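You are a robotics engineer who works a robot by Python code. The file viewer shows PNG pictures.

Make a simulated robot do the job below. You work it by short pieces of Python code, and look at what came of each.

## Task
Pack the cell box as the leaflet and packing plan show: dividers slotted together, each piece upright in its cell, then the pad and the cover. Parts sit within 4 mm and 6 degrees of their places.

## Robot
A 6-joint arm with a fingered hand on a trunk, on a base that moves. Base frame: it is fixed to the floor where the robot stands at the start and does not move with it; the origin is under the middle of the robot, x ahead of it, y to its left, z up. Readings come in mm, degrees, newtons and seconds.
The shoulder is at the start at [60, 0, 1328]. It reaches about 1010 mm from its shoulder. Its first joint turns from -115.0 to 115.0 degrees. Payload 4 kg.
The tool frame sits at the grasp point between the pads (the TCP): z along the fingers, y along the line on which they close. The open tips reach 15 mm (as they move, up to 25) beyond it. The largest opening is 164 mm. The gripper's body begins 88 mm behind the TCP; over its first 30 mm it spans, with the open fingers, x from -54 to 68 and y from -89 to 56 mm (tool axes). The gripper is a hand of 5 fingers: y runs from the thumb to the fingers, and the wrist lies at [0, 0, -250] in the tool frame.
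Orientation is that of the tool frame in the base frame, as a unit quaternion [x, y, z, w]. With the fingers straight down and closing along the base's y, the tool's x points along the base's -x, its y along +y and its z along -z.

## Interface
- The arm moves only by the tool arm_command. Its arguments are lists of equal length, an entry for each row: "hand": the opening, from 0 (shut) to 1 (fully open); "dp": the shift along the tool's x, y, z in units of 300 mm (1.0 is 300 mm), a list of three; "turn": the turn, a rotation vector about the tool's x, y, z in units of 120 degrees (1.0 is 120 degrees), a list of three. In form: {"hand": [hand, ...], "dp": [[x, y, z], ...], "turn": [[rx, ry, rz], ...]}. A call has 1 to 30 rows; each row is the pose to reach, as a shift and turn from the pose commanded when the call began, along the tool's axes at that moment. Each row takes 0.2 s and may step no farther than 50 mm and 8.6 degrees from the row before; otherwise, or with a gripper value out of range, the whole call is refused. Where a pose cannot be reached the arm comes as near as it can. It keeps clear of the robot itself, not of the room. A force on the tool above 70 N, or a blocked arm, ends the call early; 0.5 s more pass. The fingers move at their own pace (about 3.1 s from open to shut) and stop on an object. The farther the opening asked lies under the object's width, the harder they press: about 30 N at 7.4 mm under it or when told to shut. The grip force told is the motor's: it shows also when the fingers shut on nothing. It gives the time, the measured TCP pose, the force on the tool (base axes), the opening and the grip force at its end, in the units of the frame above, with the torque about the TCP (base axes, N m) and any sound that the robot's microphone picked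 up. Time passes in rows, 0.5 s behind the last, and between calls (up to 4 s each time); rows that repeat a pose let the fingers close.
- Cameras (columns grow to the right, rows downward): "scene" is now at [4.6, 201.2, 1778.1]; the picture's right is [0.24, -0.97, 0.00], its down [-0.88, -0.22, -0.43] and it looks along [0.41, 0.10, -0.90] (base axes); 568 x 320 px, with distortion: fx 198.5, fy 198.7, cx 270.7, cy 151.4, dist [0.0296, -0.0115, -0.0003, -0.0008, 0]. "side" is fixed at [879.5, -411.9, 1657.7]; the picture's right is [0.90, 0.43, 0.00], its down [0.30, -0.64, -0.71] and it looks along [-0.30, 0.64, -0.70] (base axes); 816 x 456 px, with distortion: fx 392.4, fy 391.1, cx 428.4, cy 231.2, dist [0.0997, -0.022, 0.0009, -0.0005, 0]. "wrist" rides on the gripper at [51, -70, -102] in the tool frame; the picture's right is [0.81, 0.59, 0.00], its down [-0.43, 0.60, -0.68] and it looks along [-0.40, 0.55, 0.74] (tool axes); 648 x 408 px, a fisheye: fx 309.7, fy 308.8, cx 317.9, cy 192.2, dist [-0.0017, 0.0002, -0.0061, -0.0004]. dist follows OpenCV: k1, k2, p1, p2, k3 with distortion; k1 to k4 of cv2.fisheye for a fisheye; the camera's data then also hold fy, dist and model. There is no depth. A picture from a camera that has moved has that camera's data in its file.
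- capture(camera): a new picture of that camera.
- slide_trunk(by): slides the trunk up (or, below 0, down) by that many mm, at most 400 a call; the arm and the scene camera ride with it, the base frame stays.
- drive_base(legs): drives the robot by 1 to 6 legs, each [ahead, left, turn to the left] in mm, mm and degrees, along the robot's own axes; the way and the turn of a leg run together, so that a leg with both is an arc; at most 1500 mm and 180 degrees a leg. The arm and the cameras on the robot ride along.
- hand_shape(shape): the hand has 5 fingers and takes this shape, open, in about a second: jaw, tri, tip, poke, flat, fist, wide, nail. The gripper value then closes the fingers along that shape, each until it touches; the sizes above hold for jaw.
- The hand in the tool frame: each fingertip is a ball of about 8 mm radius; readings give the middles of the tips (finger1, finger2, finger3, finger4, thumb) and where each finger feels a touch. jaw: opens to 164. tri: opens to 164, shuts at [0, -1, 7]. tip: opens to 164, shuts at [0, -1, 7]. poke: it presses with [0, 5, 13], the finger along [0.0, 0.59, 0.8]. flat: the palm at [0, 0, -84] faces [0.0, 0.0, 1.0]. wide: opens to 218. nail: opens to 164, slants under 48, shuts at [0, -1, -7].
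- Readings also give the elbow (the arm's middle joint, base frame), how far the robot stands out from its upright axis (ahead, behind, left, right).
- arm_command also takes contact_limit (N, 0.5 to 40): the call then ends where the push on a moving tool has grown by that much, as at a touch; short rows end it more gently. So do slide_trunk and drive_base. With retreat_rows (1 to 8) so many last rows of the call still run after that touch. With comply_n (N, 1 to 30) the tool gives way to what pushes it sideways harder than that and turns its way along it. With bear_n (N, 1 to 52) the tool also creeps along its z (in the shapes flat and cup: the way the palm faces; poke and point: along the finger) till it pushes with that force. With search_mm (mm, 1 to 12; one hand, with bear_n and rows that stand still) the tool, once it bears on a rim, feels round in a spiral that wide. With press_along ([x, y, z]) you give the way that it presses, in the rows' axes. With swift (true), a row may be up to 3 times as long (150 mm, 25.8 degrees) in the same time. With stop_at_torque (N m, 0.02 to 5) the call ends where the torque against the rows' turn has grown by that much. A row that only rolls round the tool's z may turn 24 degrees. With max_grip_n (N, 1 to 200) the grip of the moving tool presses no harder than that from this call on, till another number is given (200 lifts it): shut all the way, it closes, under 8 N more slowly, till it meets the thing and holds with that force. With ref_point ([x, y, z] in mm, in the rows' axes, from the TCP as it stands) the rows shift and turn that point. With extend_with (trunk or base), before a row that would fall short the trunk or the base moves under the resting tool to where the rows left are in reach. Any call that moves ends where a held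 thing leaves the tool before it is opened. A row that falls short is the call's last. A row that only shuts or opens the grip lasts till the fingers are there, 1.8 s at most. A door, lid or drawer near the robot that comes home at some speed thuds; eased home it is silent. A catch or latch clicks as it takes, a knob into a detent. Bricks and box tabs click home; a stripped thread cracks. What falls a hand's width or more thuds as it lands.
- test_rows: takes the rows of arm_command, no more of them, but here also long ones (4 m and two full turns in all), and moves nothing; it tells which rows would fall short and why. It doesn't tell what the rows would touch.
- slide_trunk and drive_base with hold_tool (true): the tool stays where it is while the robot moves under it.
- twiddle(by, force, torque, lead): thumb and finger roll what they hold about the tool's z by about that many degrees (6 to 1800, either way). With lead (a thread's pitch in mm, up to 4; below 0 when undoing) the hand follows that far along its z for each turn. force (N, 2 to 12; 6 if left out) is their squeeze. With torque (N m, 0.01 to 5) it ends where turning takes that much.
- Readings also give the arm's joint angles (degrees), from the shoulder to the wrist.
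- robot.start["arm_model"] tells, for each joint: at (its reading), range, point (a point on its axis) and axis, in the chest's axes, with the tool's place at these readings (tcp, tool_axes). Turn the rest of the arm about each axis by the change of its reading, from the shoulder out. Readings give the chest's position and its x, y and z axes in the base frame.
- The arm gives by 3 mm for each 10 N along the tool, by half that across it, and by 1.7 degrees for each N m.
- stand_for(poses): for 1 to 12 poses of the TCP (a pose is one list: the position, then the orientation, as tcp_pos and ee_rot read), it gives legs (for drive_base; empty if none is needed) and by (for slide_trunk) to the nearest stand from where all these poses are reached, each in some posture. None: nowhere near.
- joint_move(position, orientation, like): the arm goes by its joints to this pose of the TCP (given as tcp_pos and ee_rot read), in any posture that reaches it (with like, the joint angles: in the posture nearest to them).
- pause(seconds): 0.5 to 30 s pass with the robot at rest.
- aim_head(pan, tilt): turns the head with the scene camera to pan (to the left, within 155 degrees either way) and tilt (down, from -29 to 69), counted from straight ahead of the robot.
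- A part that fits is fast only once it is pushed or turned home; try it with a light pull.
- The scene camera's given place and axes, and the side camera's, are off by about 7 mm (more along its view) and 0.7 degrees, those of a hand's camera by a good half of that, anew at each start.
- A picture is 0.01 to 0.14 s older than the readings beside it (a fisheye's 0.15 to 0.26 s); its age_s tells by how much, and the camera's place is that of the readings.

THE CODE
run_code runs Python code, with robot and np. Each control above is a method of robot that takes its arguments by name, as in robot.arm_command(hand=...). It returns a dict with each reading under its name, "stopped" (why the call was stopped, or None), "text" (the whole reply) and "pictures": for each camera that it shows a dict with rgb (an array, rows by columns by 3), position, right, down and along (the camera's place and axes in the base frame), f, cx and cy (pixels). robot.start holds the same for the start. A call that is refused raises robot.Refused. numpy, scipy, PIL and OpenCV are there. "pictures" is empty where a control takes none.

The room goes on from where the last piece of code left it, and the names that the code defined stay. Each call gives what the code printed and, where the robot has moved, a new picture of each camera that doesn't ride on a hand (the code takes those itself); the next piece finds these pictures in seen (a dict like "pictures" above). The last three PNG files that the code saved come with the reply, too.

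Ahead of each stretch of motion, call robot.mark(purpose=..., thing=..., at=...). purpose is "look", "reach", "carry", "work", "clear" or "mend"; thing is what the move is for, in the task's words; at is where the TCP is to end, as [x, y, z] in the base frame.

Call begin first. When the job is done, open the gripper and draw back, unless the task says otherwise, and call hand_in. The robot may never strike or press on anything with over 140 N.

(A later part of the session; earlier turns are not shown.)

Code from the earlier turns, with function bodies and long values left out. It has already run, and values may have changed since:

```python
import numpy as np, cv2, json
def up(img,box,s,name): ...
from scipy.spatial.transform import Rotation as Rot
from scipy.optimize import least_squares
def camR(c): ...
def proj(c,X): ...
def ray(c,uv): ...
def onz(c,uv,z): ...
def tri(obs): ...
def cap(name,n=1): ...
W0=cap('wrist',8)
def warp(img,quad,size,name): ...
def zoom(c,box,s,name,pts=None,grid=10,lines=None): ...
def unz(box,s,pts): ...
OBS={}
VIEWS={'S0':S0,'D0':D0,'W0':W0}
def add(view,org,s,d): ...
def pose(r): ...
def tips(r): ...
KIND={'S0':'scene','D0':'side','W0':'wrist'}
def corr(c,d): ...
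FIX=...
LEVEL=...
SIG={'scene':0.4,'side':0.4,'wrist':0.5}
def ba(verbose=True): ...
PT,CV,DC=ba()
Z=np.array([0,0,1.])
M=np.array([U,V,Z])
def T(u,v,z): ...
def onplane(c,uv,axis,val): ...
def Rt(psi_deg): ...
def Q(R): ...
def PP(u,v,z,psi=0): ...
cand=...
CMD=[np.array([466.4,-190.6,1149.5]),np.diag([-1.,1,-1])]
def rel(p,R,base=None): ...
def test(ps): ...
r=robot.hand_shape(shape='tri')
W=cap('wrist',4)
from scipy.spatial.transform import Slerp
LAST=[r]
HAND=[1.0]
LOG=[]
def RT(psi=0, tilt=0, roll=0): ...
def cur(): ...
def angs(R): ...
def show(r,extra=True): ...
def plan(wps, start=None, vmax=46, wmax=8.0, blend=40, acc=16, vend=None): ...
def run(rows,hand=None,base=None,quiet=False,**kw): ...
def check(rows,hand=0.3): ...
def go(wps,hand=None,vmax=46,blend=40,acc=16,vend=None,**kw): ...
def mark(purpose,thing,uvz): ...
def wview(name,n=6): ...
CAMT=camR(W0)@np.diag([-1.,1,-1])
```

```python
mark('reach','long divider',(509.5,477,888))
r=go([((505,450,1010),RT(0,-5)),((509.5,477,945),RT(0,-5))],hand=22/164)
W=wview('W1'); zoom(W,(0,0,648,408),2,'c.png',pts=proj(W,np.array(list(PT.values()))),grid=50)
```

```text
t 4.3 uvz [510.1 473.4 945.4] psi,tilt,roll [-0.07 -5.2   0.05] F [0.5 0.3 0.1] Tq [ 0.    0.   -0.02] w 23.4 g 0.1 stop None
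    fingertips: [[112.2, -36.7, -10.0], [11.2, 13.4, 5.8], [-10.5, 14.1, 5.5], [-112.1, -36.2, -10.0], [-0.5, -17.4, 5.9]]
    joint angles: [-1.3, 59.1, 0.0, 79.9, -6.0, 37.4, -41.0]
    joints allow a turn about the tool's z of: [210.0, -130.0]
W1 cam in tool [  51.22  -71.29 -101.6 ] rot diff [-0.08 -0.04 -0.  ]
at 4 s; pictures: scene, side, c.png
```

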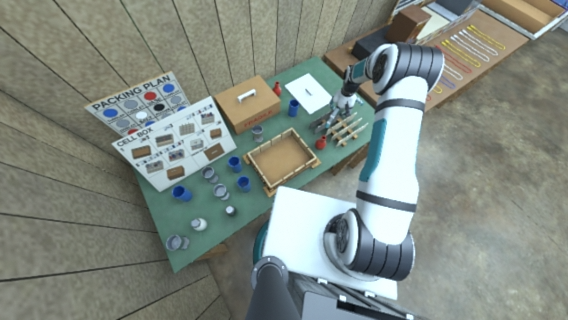

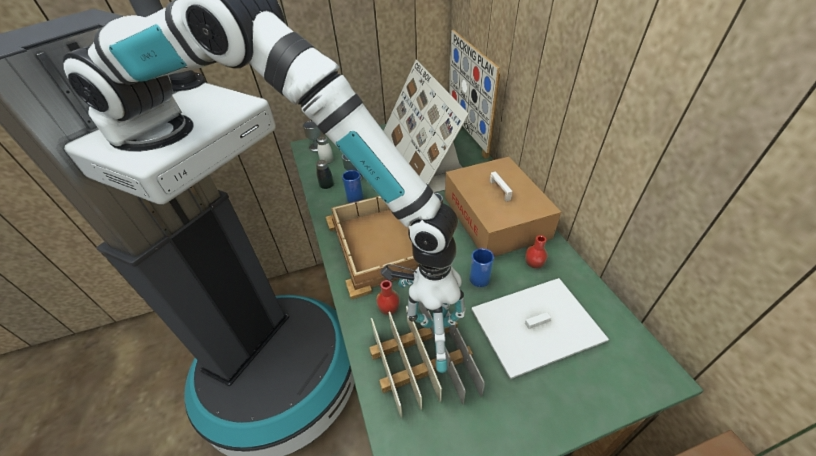

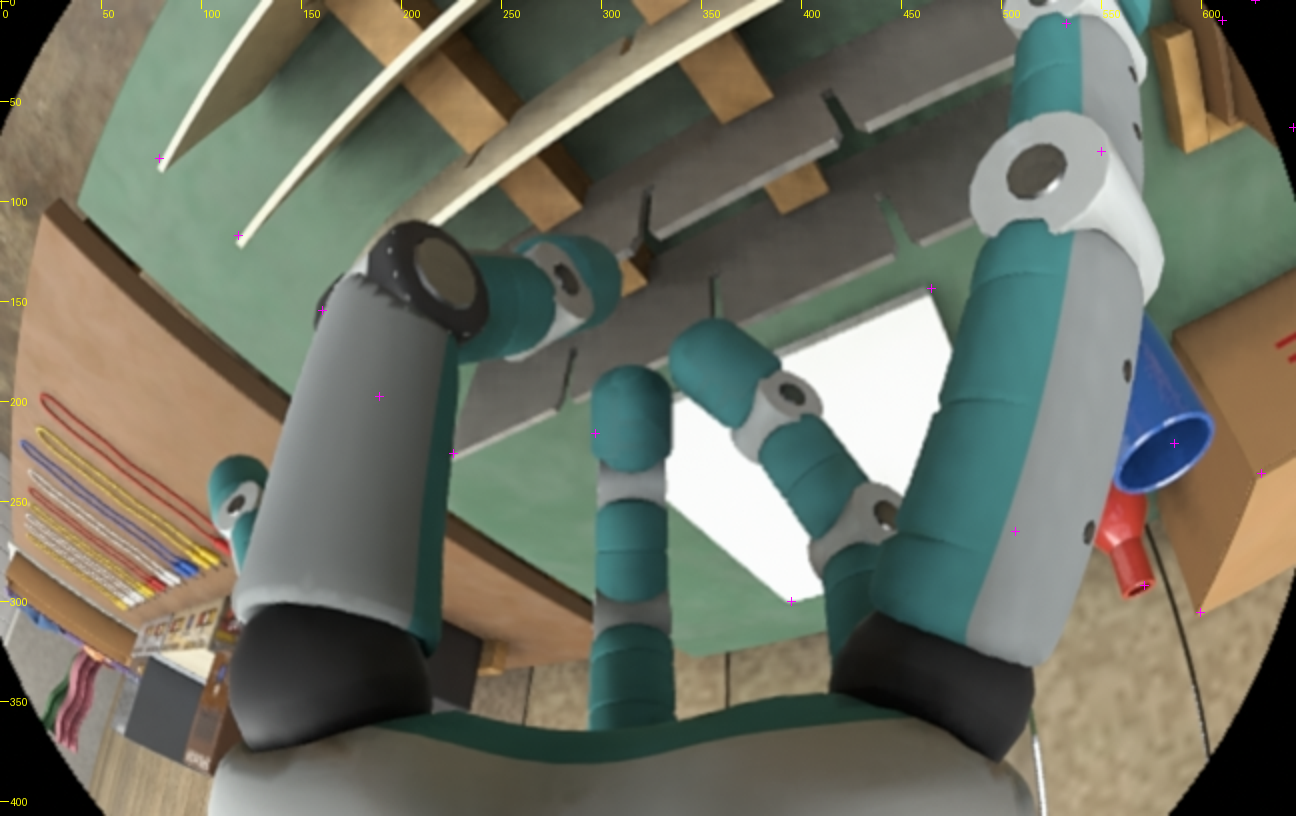

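```python
zoom(W,(190,20,520,250),4,'a.png',grid=20)
zoom(W,(60,60,260,250),5,'b.png',grid=20)
zoom(W,(530,150,648,320),6,'c.png',grid=20)
def campose(c):
    R=camR(c).T@CAMT
    u,s,vt=np.linalg.svd(R); R=u@vt
    return c['position']-R@np.array([50.9,-70.06,-102]),R
for v in ['W0','W1']:
    p,R=campose(VIEWS[v]); print(v,(M@p).round(1),angs(R).round(2))
print((M@pose(robot.start)[0]).round(1),angs(pose(robot.start)[1]).round(2))
print(LAST[0]['text'])
```

```text
W0 [ 471.9  177.4 1146.7] [42.94  0.   -0.  ]
W1 [509.6 472.1 944.8] [-0.04 -5.12  0.1 ]
[ 471.5  178.7 1149.7] [43.05  0.23 -0.  ]
time: 4.3
tcp_pos: [695.9, -0.9, 945.4]
ee_rot: [0.366, 0.929, -0.017, 0.042]
force: [0.6, -0.1, 0.1]
ft_torque: [0.0, 0.0, -0.02]
width: 23.4
grasp_force: 0.1
shape: tri
fingertips: [[112.2, -36.7, -10.0], [11.2, 13.4, 5.8], [-10.5, 14.1, 5.5], [-112.1, -36.2, -10.0], [-0.5, -17.4, 5.9]]
joint angles: [-1.3, 59.1, 0.0, 79.9, -6.0, 37.4, -41.0]
elbow: [382.3, 5.9, 1474.2]
joints allow a turn about the tool's z of: [210.0, -130.0]
trunk travel left (down, up): [-856.0, 134.0]
robot x, y, heading: [1.5, -0.7, 0.2]
stands out: [764.0, 308.0, 308.0, 308.0]
chest position: [2.9, 0.7, 1327.5]
chest axes: [[1.0, 0.0, -0.0022], [0.0, 1.0, -0.0009], [0.0022, 0.0009, 1.0]]
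head pan, tilt: [13.8, 64.7]
at 4 s; pictures: a.png, b.png, c.png
```

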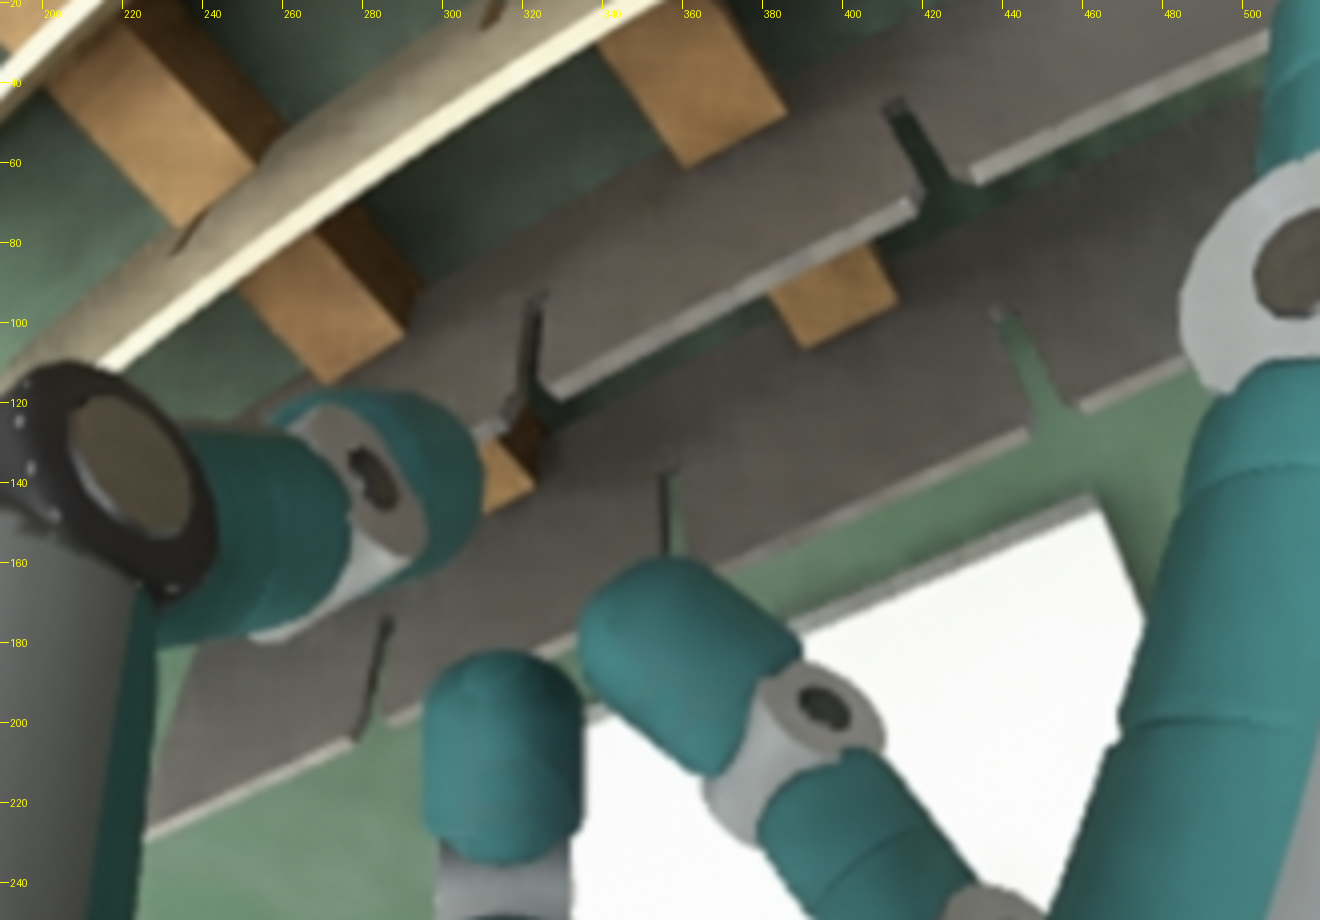

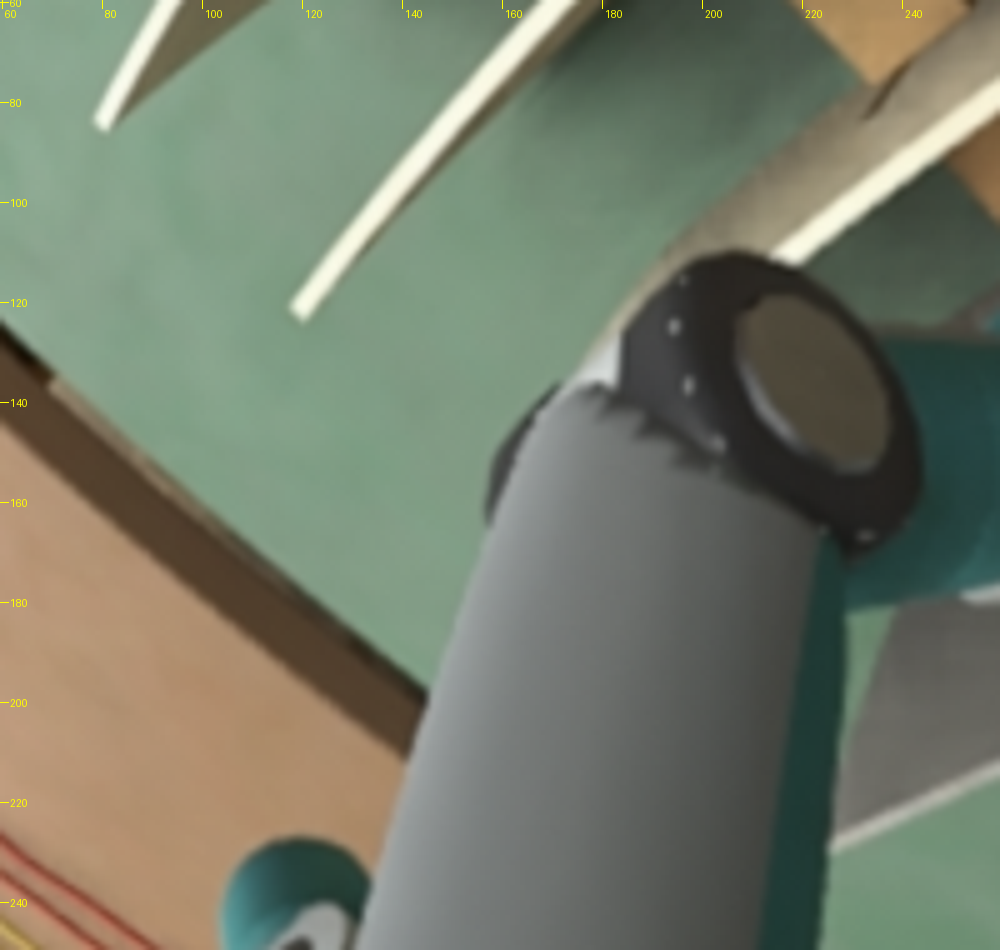

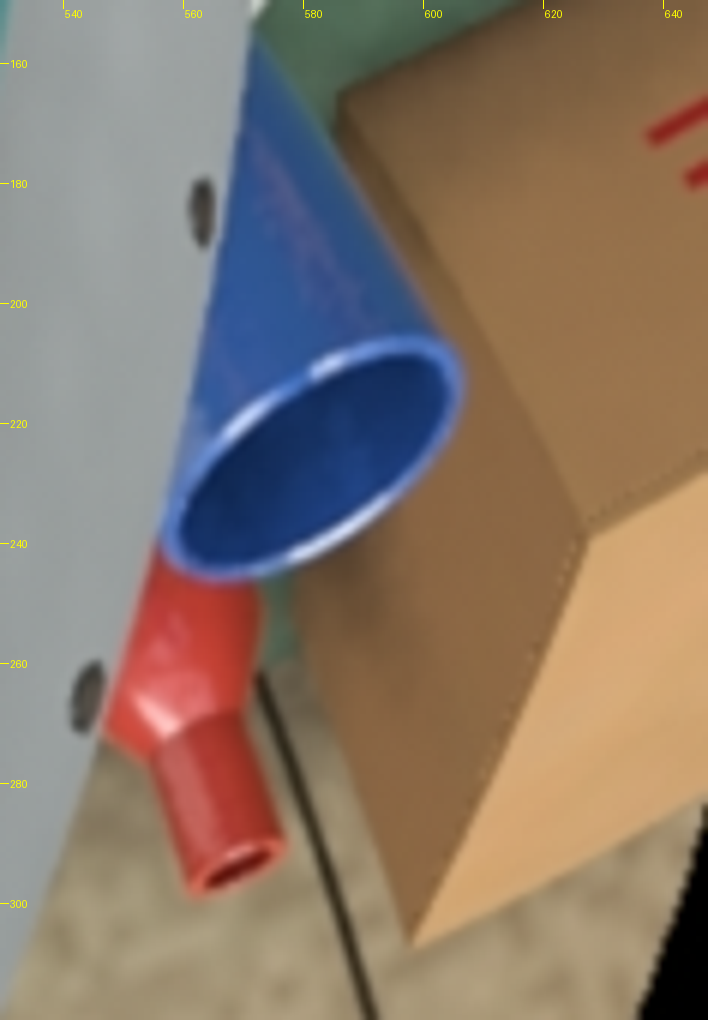

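```python
add('W1',(60,60),5,dict(s1R=(102,127),s2R=(298,316)))
add('W1',(190,20),4,dict(pFL=(1100,509),l1n1=(942,194),l1n2=(530,411),l2n1=(1056,421),l2n3=(371,734)))
add('W1',(530,150),6,dict(cFR=(589,541),cBR=(413,948),tum4=(312,459),vase2=(237,866)))
add('W0',(185,100),4,dict(l1n1=(501,459),l1n2=(349,445),l1n3=(195,431),l2n1=(492,521),l2n3=(202,490)))
add('D0',(360,270),7,dict(l1n1=(474,273),l1n2=(549,442),l1n3=(634,628),l2n1=(592,235),l2n2=(672,396),l2n3=(762,581)))
LEVEL[2]+=['l1n1','l1n2','l1n3','l2n1','l2n2','l2n3']
import inspect
WS=[1.,1.,1.,.08,.08,.08]
def ba(verbose=True):
    names=[k for k in OBS if len(OBS[k])>=2]
    wv=[v for v in VIEWS if KIND[v]=='wrist']
    X0=np.array([tri([(VIEWS[v],uv) for v,uv in OBS[k].items()])[0] for k in names])
    idx={k:i for i,k in enumerate(names)}
    byv={v:([idx[k] for k in names if v in OBS[k]],np.array([OBS[k][v] for k in names if v in OBS[k]])) for v in VIEWS}
    def cams(x):
        C={}
        for v in VIEWS:
            j={'scene':0,'side':6,'wrist':12}[KIND[v]]
            d=x[j:j+6].copy()
            if v in wv: d=d+x[18+6*wv.index(v):24+6*wv.index(v)]
            C[v]=corr(VIEWS[v],d)
        return C
    n0=18+6*len(wv)
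    def res(x):
        C=cams(x); X=x[n0:].reshape(-1,3); r=[]
        for v,(ii,uv) in byv.items():
            if len(ii): r.append(((proj(C[v],X[ii])-uv)/SIG[KIND[v]]).ravel())
        for v,P,uv,s in FIX: r.append(((proj(C[v],P)[0]-uv)/s))
        r.append(x[:18]/np.array([4,4,7,.45,.45,.45]*2+[2.5,2.5,4,.3,.3,.3]))
        r.append(x[18:n0]/np.array(WS*len(wv)))
        for g in LEVEL:
            ii=[idx[k] for k in g if k in idx]
            if len(ii)>1: z=X[ii,2]; r.append((z-z.mean())/0.3)
        return np.concatenate(r)
    s=least_squares(res,np.r_[np.zeros(n0),X0.ravel()],loss='soft_l1',f_scale=2)
    C=cams(s.x); X=s.x[n0:].reshape(-1,3)
    if verbose:
        print('cost',s.cost,'n',len(s.fun)); print(s.x[:n0].reshape(-1,6).round(2))
        for v,(ii,uv) in byv.items():
            if len(ii):
                e=np.linalg.norm(proj(C[v],X[ii])-uv,axis=1); print(v,'rms',np.sqrt((e**2).mean()/2).round(2),[(names[i],round(x,1)) for i,x in zip(ii,e) if x>1])
    return {k:X[idx[k]] for k in names},C,s.x[:18].reshape(3,6)
PT,CV,DC=ba()
for k in PT:
    if k[0] in 'lb' or k[:2] in('s1','s2','s3','sL','sR'): print(k,(M@PT[k]).round(1))
W=CV['W1']
print(onplane(W,unz((190,20),4,[(915,207),(978,183),(885,110),(905,103),(915,183),(946,173),(560,398),(500,432),(1265,45),(1265,32)]),1,(M@PT['l1n1'])[1]).round(1))
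print(onplane(W,unz((190,20),4,[(915,210),(905,198),(978,185),(970,168),(560,399),(552,385),(1265,47),(1265,31)]),2,PT['l1n1'][2]).round(1))
```

```text
cost 43.59004805303367 n 345
[[ 1.32 -1.59  7.3   0.03 -0.74 -0.2 ]
 [-3.83 -1.93  0.44  0.55  0.25 -0.13]
 [ 1.17  1.78 -0.92  0.31 -0.2  -0.08]
 [-0.2   1.33  0.36  0.04 -0.01  0.01]
 [ 0.39 -0.92 -0.42 -0.02 -0.01 -0.01]]
S0 rms 0.22 []
D0 rms 0.17 []
W0 rms 0.33 [('tum4', np.float64(1.5))]
W1 rms 0.16 []
bFL [ 12.7 353.1 882.8]
bBL [ 12.9 551.  882.9]
bBR [276.5 551.4 882.9]
bFR [275.9 351.3 882.8]
sLf [ 11.3 418.5 882.8]
sLb [ 11.5 484.1 882.8]
sRf [276.8 417.9 882.9]
sRb [276.4 483.6 882.9]
s1R [624.2 351.3 893.1]
s2R [624.9 392.9 893.1]
s3R [624.9 434.7 893.2]
l1R [644.1 476.9 892.4]
l2R [644.1 518.5 892.4]
s1L [421.6 352.1 893.1]
s2L [420.9 394.  893.1]
s3L [421.7 435.6 893.1]
l1L [380.1 476.9 892.4]
l2L [380.  519.1 892.4]
l1n1 [446.5 477.4 892.4]
l1n2 [512.2 477.  892.4]
l2n1 [446.4 519.1 892.3]
l2n3 [577.8 517.9 892.3]
l1n3 [577.5 476.5 892.4]
[[450.6 477.4 892.2]
 [441.6 477.4 894.2]
 [447.6 477.4 856.8]
 [444.3 477.4 858. ]
 [449.1 477.4 885.6]
 [444.6 477.4 887.2]
 [507.2 477.4 893. ]
 [517.9 477.4 893.1]
 [396.9 477.4 893.3]
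 [395.1 477.4 889.7]]
[[450.8 477.7 892.4]
 [451.2 475.5 892.4]
 [441.6 478.5 892.4]
 [441.6 475.8 892.4]
 [507.6 477.8 892.4]
 [507.1 475.3 892.4]
 [396.8 478.1 892.4]
 [395.9 476.  892.4]]
at 4 s; pictures: none, as the robot has not moved
```

```python
c=VIEWS['W1']; pc,Rc=campose(c)
ft=np.array(LAST[0]['fingertips'])
Wc=corr(c,DC[2])
uv=proj(Wc,pc+ft@Rc.T); print(uv)
print(proj(c,pc+ft@Rc.T))
print(unz((190,20),4,[(655,632),(503,728)]))
zoom(Wc,(240,100,400,260),7,'a.png',pts=uv,grid=20)
# true TCP by the fitted view
def fitted_tcp(v):
    c=VIEWS[v]; pc,Rc=campose(c); return pc+CV[v]['position']-corr(c,DC[2])['position']
print((M@fitted_tcp('W1')).round(1),(M@fitted_tcp('W0')).round(1))
D=cap('side',4); Dc=corr(D,DC[1])
zoom(Dc,(390,270,490,390),9,'b.png',pts=proj(Dc,tips(LAST[0])))
```

```text
[[530.7852423  -30.79591799]
 [350.99333165 173.29723761]
 [313.91028818 194.76722229]
 [120.33045692 237.01439846]
 [288.81431952 140.45122147]]
[[537.31950504 -25.70561065]
 [354.87847839 178.79085124]
 [317.40157064 200.14230527]
 [122.1363312  241.53504624]
 [292.51472606 145.87418205]]
[[353.25 177.5 ]
 [315.25 201.5 ]]
[508.8 471.5 944.4] [ 471.9  178.7 1147.3]
at 4 s; pictures: a.png, b.png
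```

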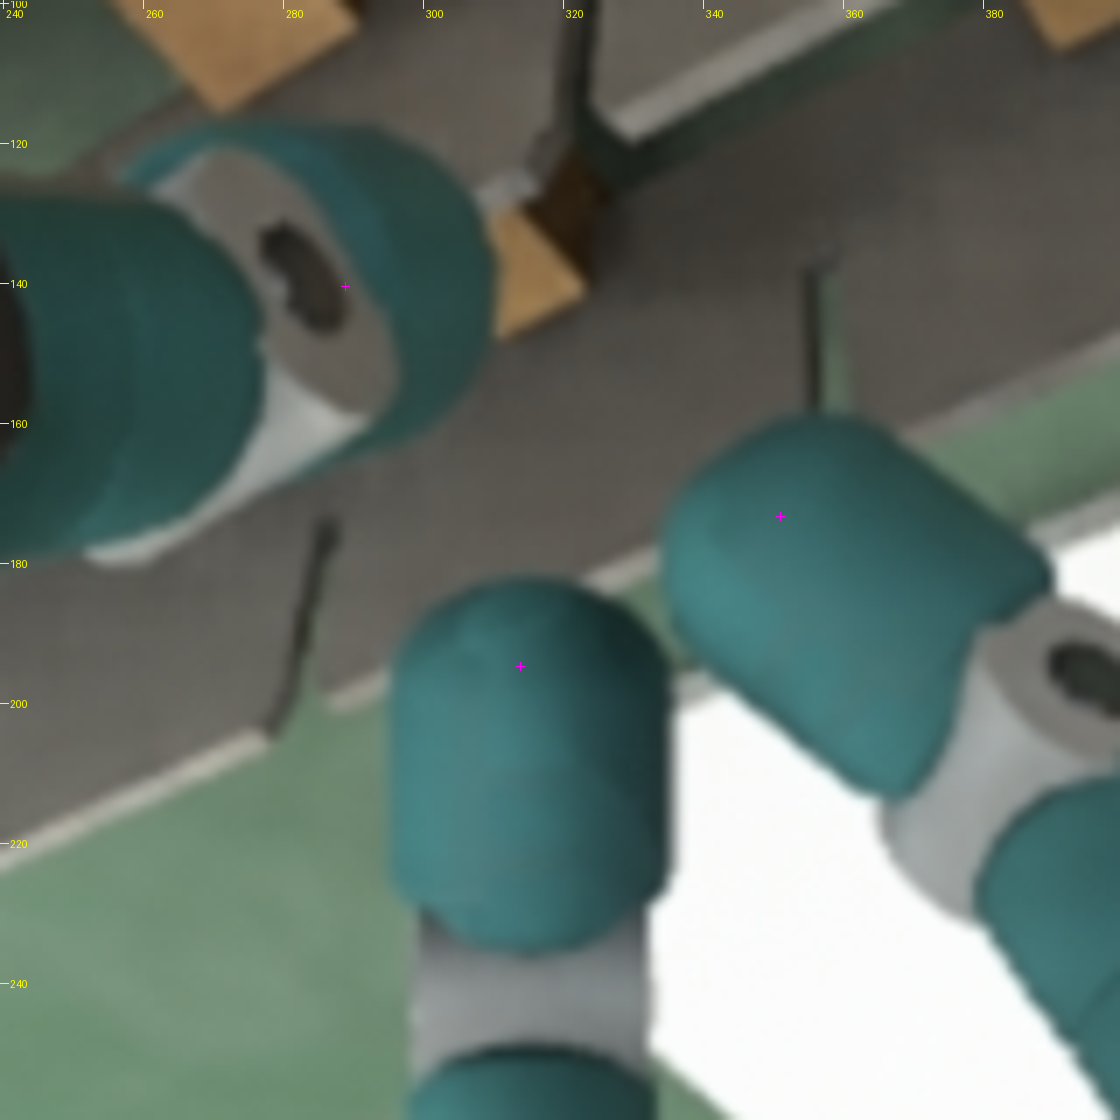

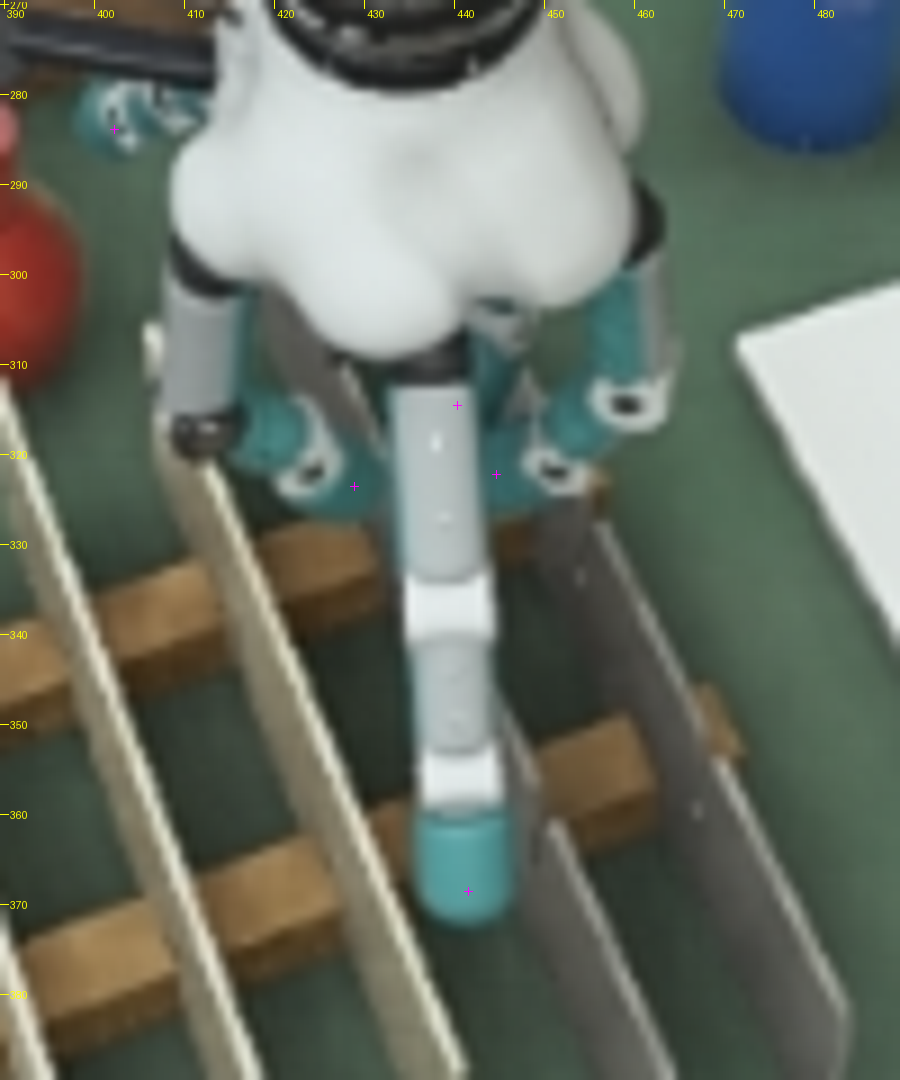

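```python
# camera in tool frame (nominal)
CT=dict(W0); CT['position']=np.array([50.9,-70.06,-102.]); CT['right'],CT['down'],CT['along']=CAMT
VIEWS['CT']=CT; KIND['CT']='tool'
FIXT=[((11.3,15.6,7),(353.25,177.5),1.5),((-11.3,15.6,7),(315.25,201.5),1.5),((-52.9,72.8,7),(316.3,279.5),1.5)]
del VIEWS['CT']
print([proj(CT,f[0])[0]-f[1] for f in FIXT],[proj(corr(CT,DC[2]),f[0])[0]-f[1] for f in FIXT])
def onx(c,uv,x):
    d=ray(c,uv); t=(x-c['position'][0])/d[:,0]; return c['position']+d*t[:,None]
print('thumb DIP,PIP',onx(CT,[(283,139.5)],9).round(1),onx(CT,[(222,136)],10).round(1))
# f2 in its own plane
a=np.radians(36); n=np.array([np.cos(a),-np.sin(a),0]); e=np.array([np.sin(a),np.cos(a),0])
for uv,off in [((395.5,196.5),9),((444,256),10)]:
    d=ray(CT,uv)[0]; t=(off-CT['position']@n)/(d@n); X=CT['position']+d*t; print('f2 r,z',(X@e).round(1),X[2].round(1))
```

```text
[array([4.05650423, 2.43753812]), array([ 2.65797032, -1.04978836]), array([ 1.5186924 , -2.78529423])] [array([ 0.20210064, -3.01193113]), array([-0.8002368 , -6.37406873]), array([-1.19801884, -7.38060518])]
thumb DIP,PIP [[  9. -32. -16.]] [[ 10.  -52.7 -40.8]]
f2 r,z 31.5 -9.3
f2 r,z 47.0 -38.2
at 4 s; pictures: none, as the robot has not moved
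```

```python
FIXT=[((11.3,15.6,5.5),(353.25,177.5),2),((-11.3,15.6,5.5),(315.25,201.5),1.5),((-52.9,72.8,5.5),(316.3,279.5),1.5)]
src='''
def ba(verbose=True):
    names=[k for k in OBS if len(OBS[k])>=2]
    wv=[v for v in VIEWS if KIND[v]=='wrist']
    X0=np.array([tri([(VIEWS[v],uv) for v,uv in OBS[k].items()])[0] for k in names])
    idx={k:i for i,k in enumerate(names)}
    byv={v:([idx[k] for k in names if v in OBS[k]],np.array([OBS[k][v] for k in names if v in OBS[k]])) for v in VIEWS}
    def cams(x):
        C={}
        for v in VIEWS:
            j={'scene':0,'side':6,'wrist':12}[KIND[v]]
            d=x[j:j+6].copy()
            if v in wv: d=d+x[18+6*wv.index(v):24+6*wv.index(v)]
            C[v]=corr(VIEWS[v],d)
        return C
    n0=18+6*len(wv)
    def res(x):
        C=cams(x); X=x[n0:].reshape(-1,3); r=[]
        for v,(ii,uv) in byv.items():
            if len(ii): r.append(((proj(C[v],X[ii])-uv)/SIG[KIND[v]]).ravel())
        for v,P,uv,s in FIX: r.append(((proj(C[v],P)[0]-uv)/s))
        ct=corr(CT,x[12:18])
        for P,uv,s in FIXT: r.append(((proj(ct,P)[0]-uv)/s))
        r.append(x[:18]/np.array([4,4,7,.45,.45,.45]*2+[2.5,2.5,4,.3,.3,.3]))
        r.append(x[18:n0]/np.array(WS*len(wv)))
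        for g in LEVEL:
            ii=[idx[k] for k in g if k in idx]
            if len(ii)>1: z=X[ii,2]; r.append((z-z.mean())/0.3)
        return np.concatenate(r)
    s=least_squares(res,np.r_[np.zeros(n0),X0.ravel()],loss='soft_l1',f_scale=2)
    C=cams(s.x); X=s.x[n0:].reshape(-1,3)
    if verbose:
        print('cost',s.cost,'n',len(s.fun)); print(s.x[:n0].reshape(-1,6).round(2))
        for v,(ii,uv) in byv.items():
            if len(ii):
                e=np.linalg.norm(proj(C[v],X[ii])-uv,axis=1); print(v,'rms',np.sqrt((e**2).mean()/2).round(2),[(names[i],round(float(x),1)) for i,x in zip(ii,e) if x>1])
    return {k:X[idx[k]] for k in names},C,s.x[:18].reshape(3,6)
'''
exec(src)
FIX+=[('D0',tips(LAST[0])[3],unz((390,270),9,[(465,882)])[0],0.7),('D0',tips(LAST[0])[0],unz((390,270),9,[(108,122)])[0],1.0)]
PT,CV,DC=ba()
for k in ['l1n1','l1n2','l1n3','l2n1','l2n3','sLf','sLb','sRf','sRb']: print(k,(M@PT[k]).round(1))
print((M@fitted_tcp('W1')).round(1))
```

```text
cost 47.247390462574764 n 355
[[ 1.39 -2.25  7.93  0.08 -0.73 -0.25]
 [-3.41 -1.92 -0.13  0.64  0.22 -0.21]
 [ 1.15  0.15  0.83  0.3  -0.13 -0.14]
 [-0.11  1.55  0.03  0.05 -0.01  0.01]
 [ 0.4  -0.53 -0.3  -0.01 -0.   -0.01]]
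S0 rms 0.22 []
D0 rms 0.18 []
W0 rms 0.32 [('tum4', 1.5)]
W1 rms 0.16 []
l1n1 [447.1 477.8 890. ]
l1n2 [512.8 477.3 890. ]
l1n3 [578.3 476.7 890. ]
l2n1 [447.  519.6 889.9]
l2n3 [578.6 518.2 889.9]
sLf [ 11.5 419.2 880.7]
sLb [ 11.8 484.9 880.7]
sRf [277.2 418.2 880.7]
sRb [276.9 484.  880.7]
[509.  471.9 944.6]
at 4 s; pictures: none, as the robot has not moved
```

```python
r=go([((513.3,479.8,915),RT(-0.4,-5)),((513.3,479.8,886.8),RT(-0.4,-5))],hand=16/164,blend=12,contact_limit=6)
W=wview('W2'); zoom(W,(0,0,648,408),2,'c.png',pts=proj(W,np.array(list(PT.values()))),grid=50)
p,R=campose(VIEWS['W2']); print((M@p).round(1),angs(R).round(2))
D=cap('side',4); Dc=corr(D,DC[1])
zoom(Dc,(390,280,490,400),8,'b.png',pts=proj(Dc,tips(LAST[0])))
```

```text
t 7.1 uvz [512.9 481.9 886. ] psi,tilt,roll [-0.64 -4.68 -0.02] F [ 0.3 -0.4  0.2] Tq [0.01 0.01 0.02] w 17.1 g 0.0 stop None
    fingertips: [[112.5, -37.5, -10.7], [9.2, 11.2, 6.4], [-9.4, 11.5, 6.8], [-112.1, -37.1, -11.8], [0.2, -16.3, 5.7]]
    joint angles: [-1.5, 67.7, 0.0, 73.2, -5.5, 35.8, -40.6]
    joints allow a turn about the tool's z of: [210.0, -130.0]
W2 cam in tool [  50.76  -70.58 -100.91] rot diff [0.04 0.02 0.04]
[513.2 481.4 885. ] [-0.63 -4.73 -0.03]
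at 7 s; pictures: scene, side, c.png, b.png
```

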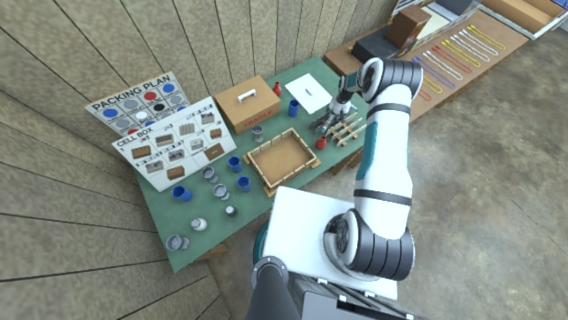

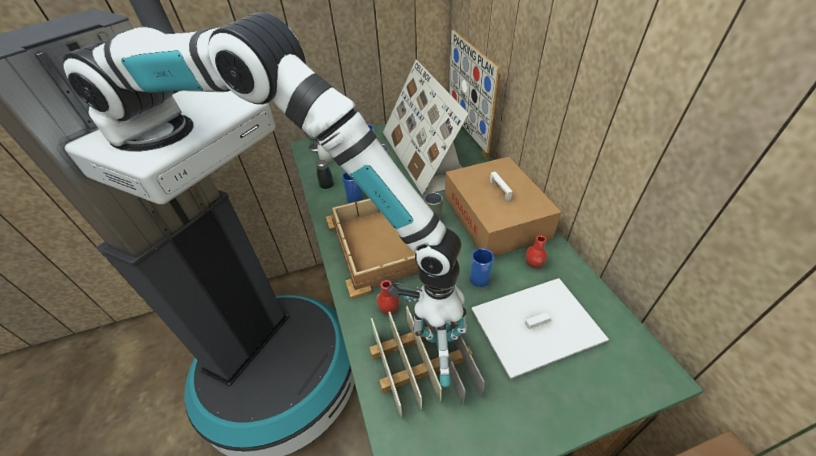

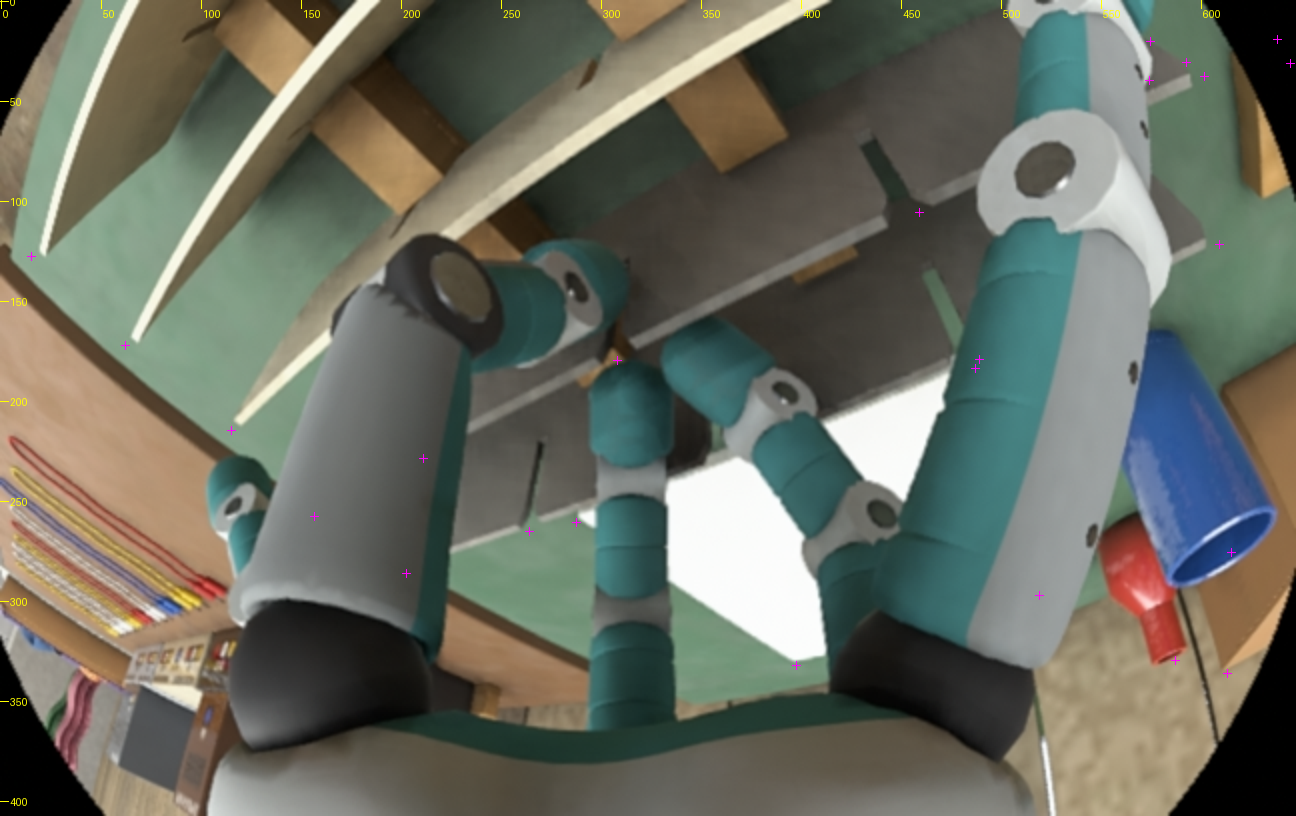

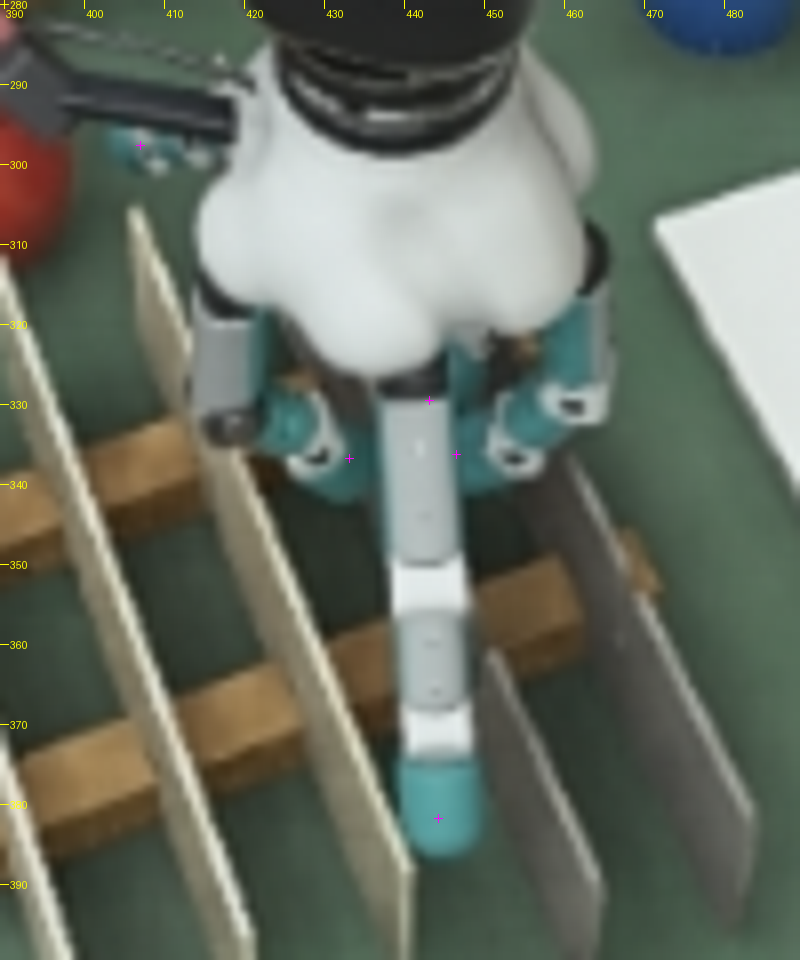

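```python
zoom(W,(0,100,160,240),7,'a.png',grid=20)
zoom(W,(240,20,620,280),3.5,'b.png',grid=20)
zoom(W,(540,230,648,345),8,'c.png',grid=20)
```

```text
at 7 s; pictures: a.png, b.png, c.png
```

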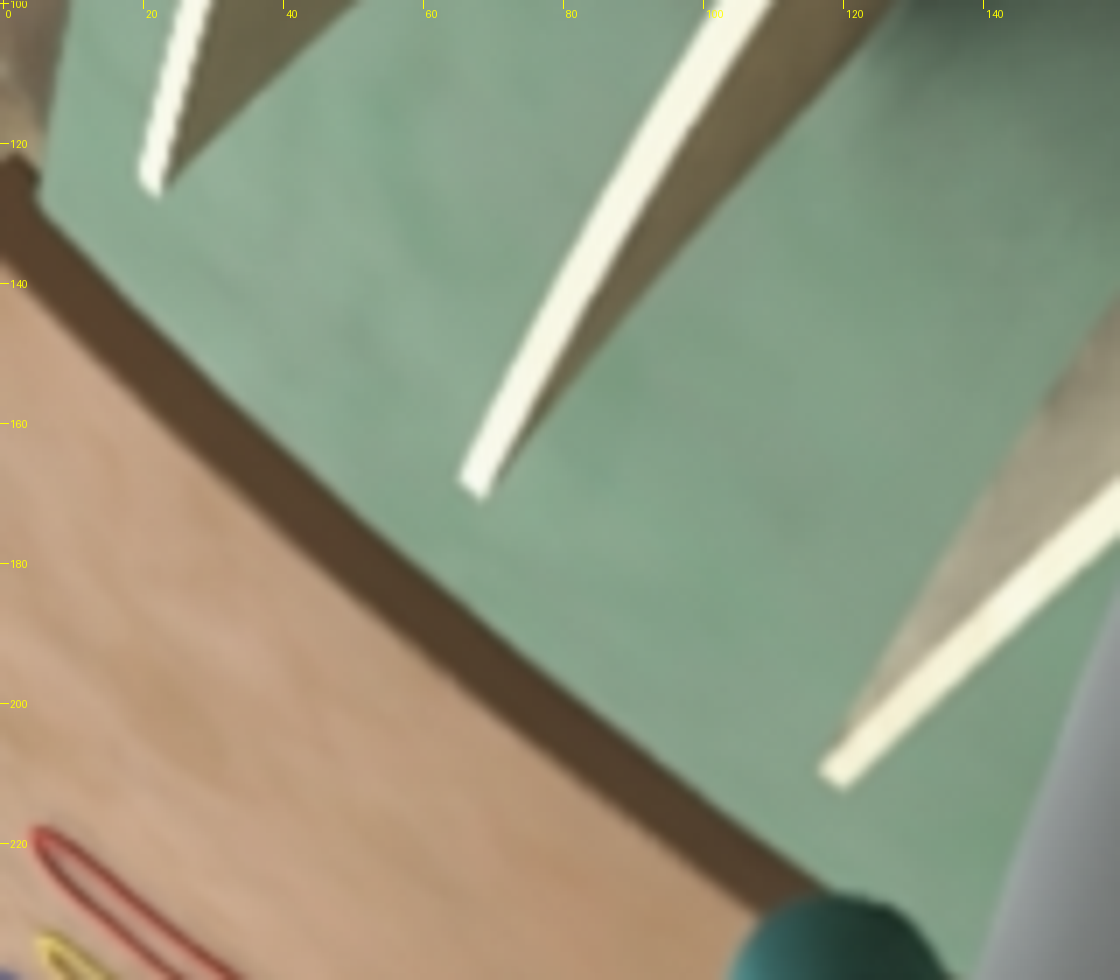

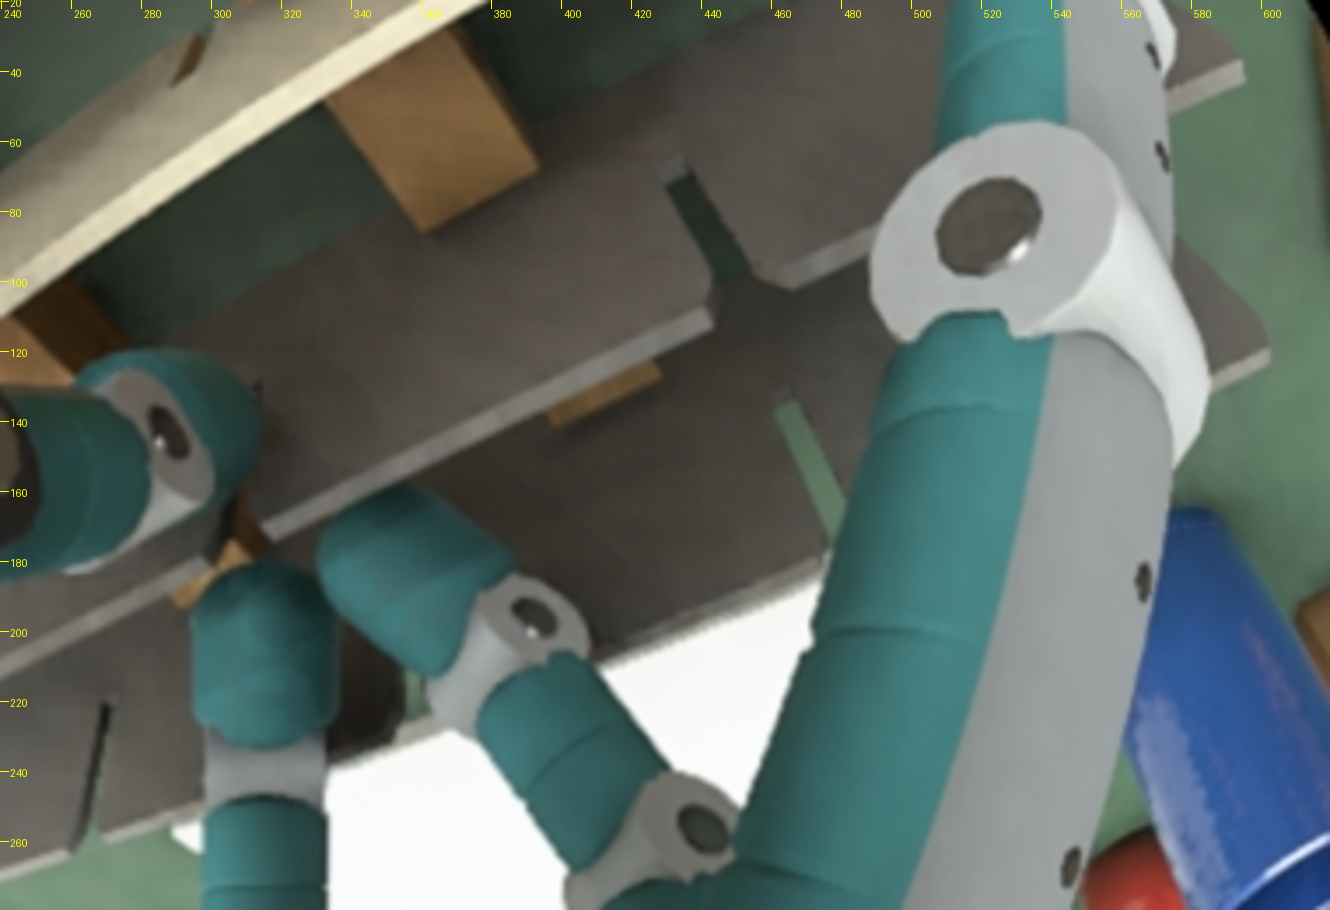

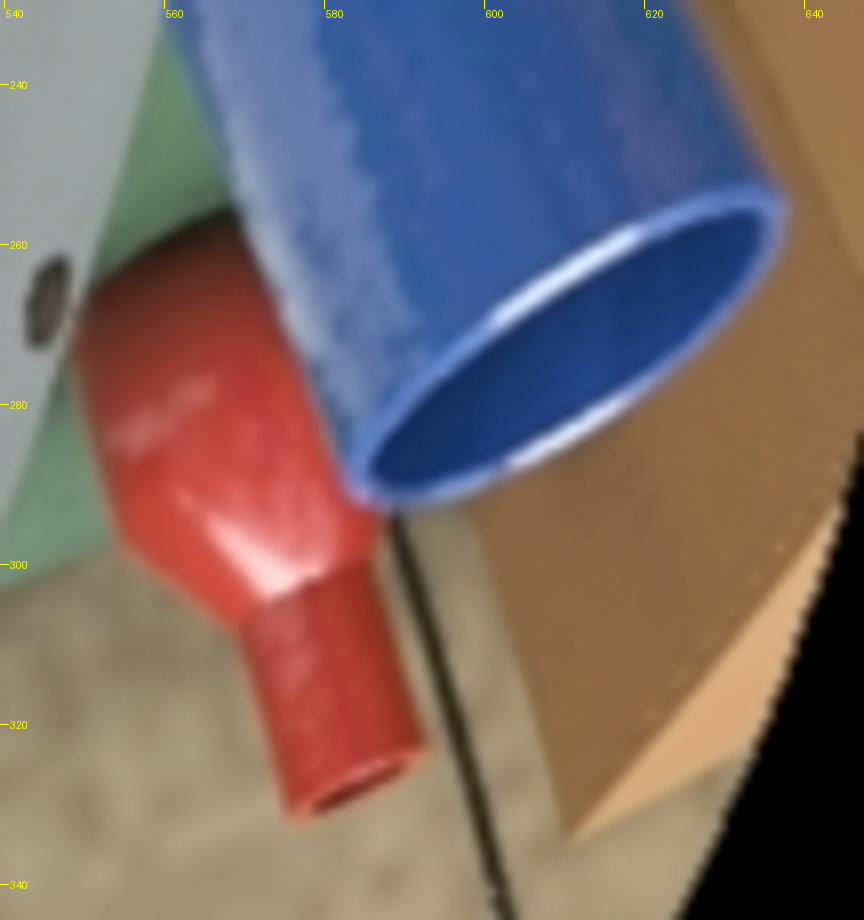

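```python
add('W2',(0,100),7,dict(s1R=(150,191),s2R=(472,492),s3R=(830,781)))
add('W2',(240,20),3.5,dict(l1L=(1243,69),l2L=(1270,353),l1n1=(749,297),l1n2=(236,547),l2n3=(88,845)))
add('W2',(540,230),8,dict(tum4=(568,346),vase2=(357,786),cBR=(571,841)))
OBS['pFR']['W2']=unz((240,20),3.5,[(172,829)])[0]
OBS['pBR']['W2']=unz((0,0),2,[(799,661)])[0]
OBS['pBR']['W1']=unz((0,0),2,[(793,601)])[0]
# drop blurred far estimates of the dark dividers' ends
for k in ['l1L','l2L','l1R','l2R']:
    OBS[k].pop('S0',None)
PT,CV,DC=ba()
for k in ['l1L','l1n1','l1n2','l1n3','l2L','l2n1','l2n3','s1R','s2R','s3R','sLf','sLb','sRf','sRb']: print(k,(M@PT[k]).round(1))
print((M@fitted_tcp('W1')).round(1),(M@fitted_tcp('W2')).round(1))
def intool(v,X):
    ct=corr(CT,DC[2]); c=CV[v]
    return ((np.atleast_2d(X)-c['position'])@camR(c).T)@camR(ct)+ct['position']
print(intool('W2',[PT[k] for k in ['l1L','l1n1','l1n2','l1n3']]).round(1))
```

```text
cost 60.5623808654597 n 385
[[ 1.76 -3.2   5.79  0.17 -0.63 -0.29]
 [-4.02 -1.89 -1.5   0.64  0.16 -0.21]
 [ 1.28  0.15 -0.04  0.31 -0.12 -0.13]
 [-0.11  1.18  0.35  0.02 -0.03  0.  ]
 [ 0.49 -1.07  1.03  0.01  0.02 -0.03]
 [ 0.39  1.   -2.85  0.02 -0.01  0.02]]
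S0 rms 0.23 []
D0 rms 0.19 []
W0 rms 0.37 [('pBR', 1.0), ('tum4', 1.6)]
W1 rms 0.24 []
W2 rms 0.22 []
l1L [379.9 478.3 889. ]
l1n1 [446.9 478.  889. ]
l1n2 [513.  477.3 889. ]
l1n3 [578.5 477.1 889. ]
l2L [380.1 520.2 889. ]
l2n1 [447.  519.9 888.9]
l2n3 [578.9 518.5 888.9]
s1R [625.2 351.4 889.8]
s2R [625.8 392.9 889.7]
s3R [625.9 434.5 889.8]
sLf [ 10.  419.9 879.3]
sLb [ 10.3 485.8 879.3]
sRf [276.4 418.7 879.3]
sRb [276.1 484.7 879.3]
[509.3 472.3 943.3] [512.  480.7 887.7]
[[131.4  -3.8 -12.2]
 [ 64.7  -3.4  -6.7]
 [ -1.2  -3.4  -1.2]
 [-66.4  -3.    4.2]]
at 7 s; pictures: none, as the robot has not moved
```

```python
def delta(du,dv,dz,dpsi=0,dtilt=0,droll=0,base=None):
    p,R=base or cur()
    Rw=Rot.from_rotvec(np.radians(dpsi)*Z).as_matrix()
    return p+T(du,dv,dz),Rw@R@Rot.from_euler('y',dtilt,degrees=True).as_matrix()@Rot.from_euler('x',droll,degrees=True).as_matrix()
g=delta(0.8,-2.4,-3,0.2)
r=run([g,g,g,g],hand=[16/164,12/164,0,0])
W=wview('W3'); zoom(W,(0,0,648,408),2,'c.png',grid=50)
```

```text
t 9.1 uvz [513.8 479.8 882.4] psi,tilt,roll [-0.28 -4.79 -0.05] F [0.7 0.5 0.4] Tq [ 0.02  0.03 -0.05] w 7.8 g 29.6 stop None
    mean force: [-0.01, -0.18, 0.14]
    fingertips: [[99.4, -32.0, -0.3], [5.0, 5.7, 5.8], [-6.3, 6.5, 5.5], [-100.1, -31.8, 0.4], [-0.7, -6.2, 4.3]]
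    touch: [-, [2.8, 3.0, 4.4], [-3.8, 3.4, 4.2], -, [-1.3, -1.9, 4.0]]
    joint angles: [-1.3, 67.9, 0.0, 73.4, -5.6, 35.1, -41.0]
    joints allow a turn about the tool's z of: [210.0, -130.0]
W3 cam in tool [  50.76  -70.95 -100.15] rot diff [0.09 0.03 0.  ]
at 9 s; pictures: scene, side, c.png
```

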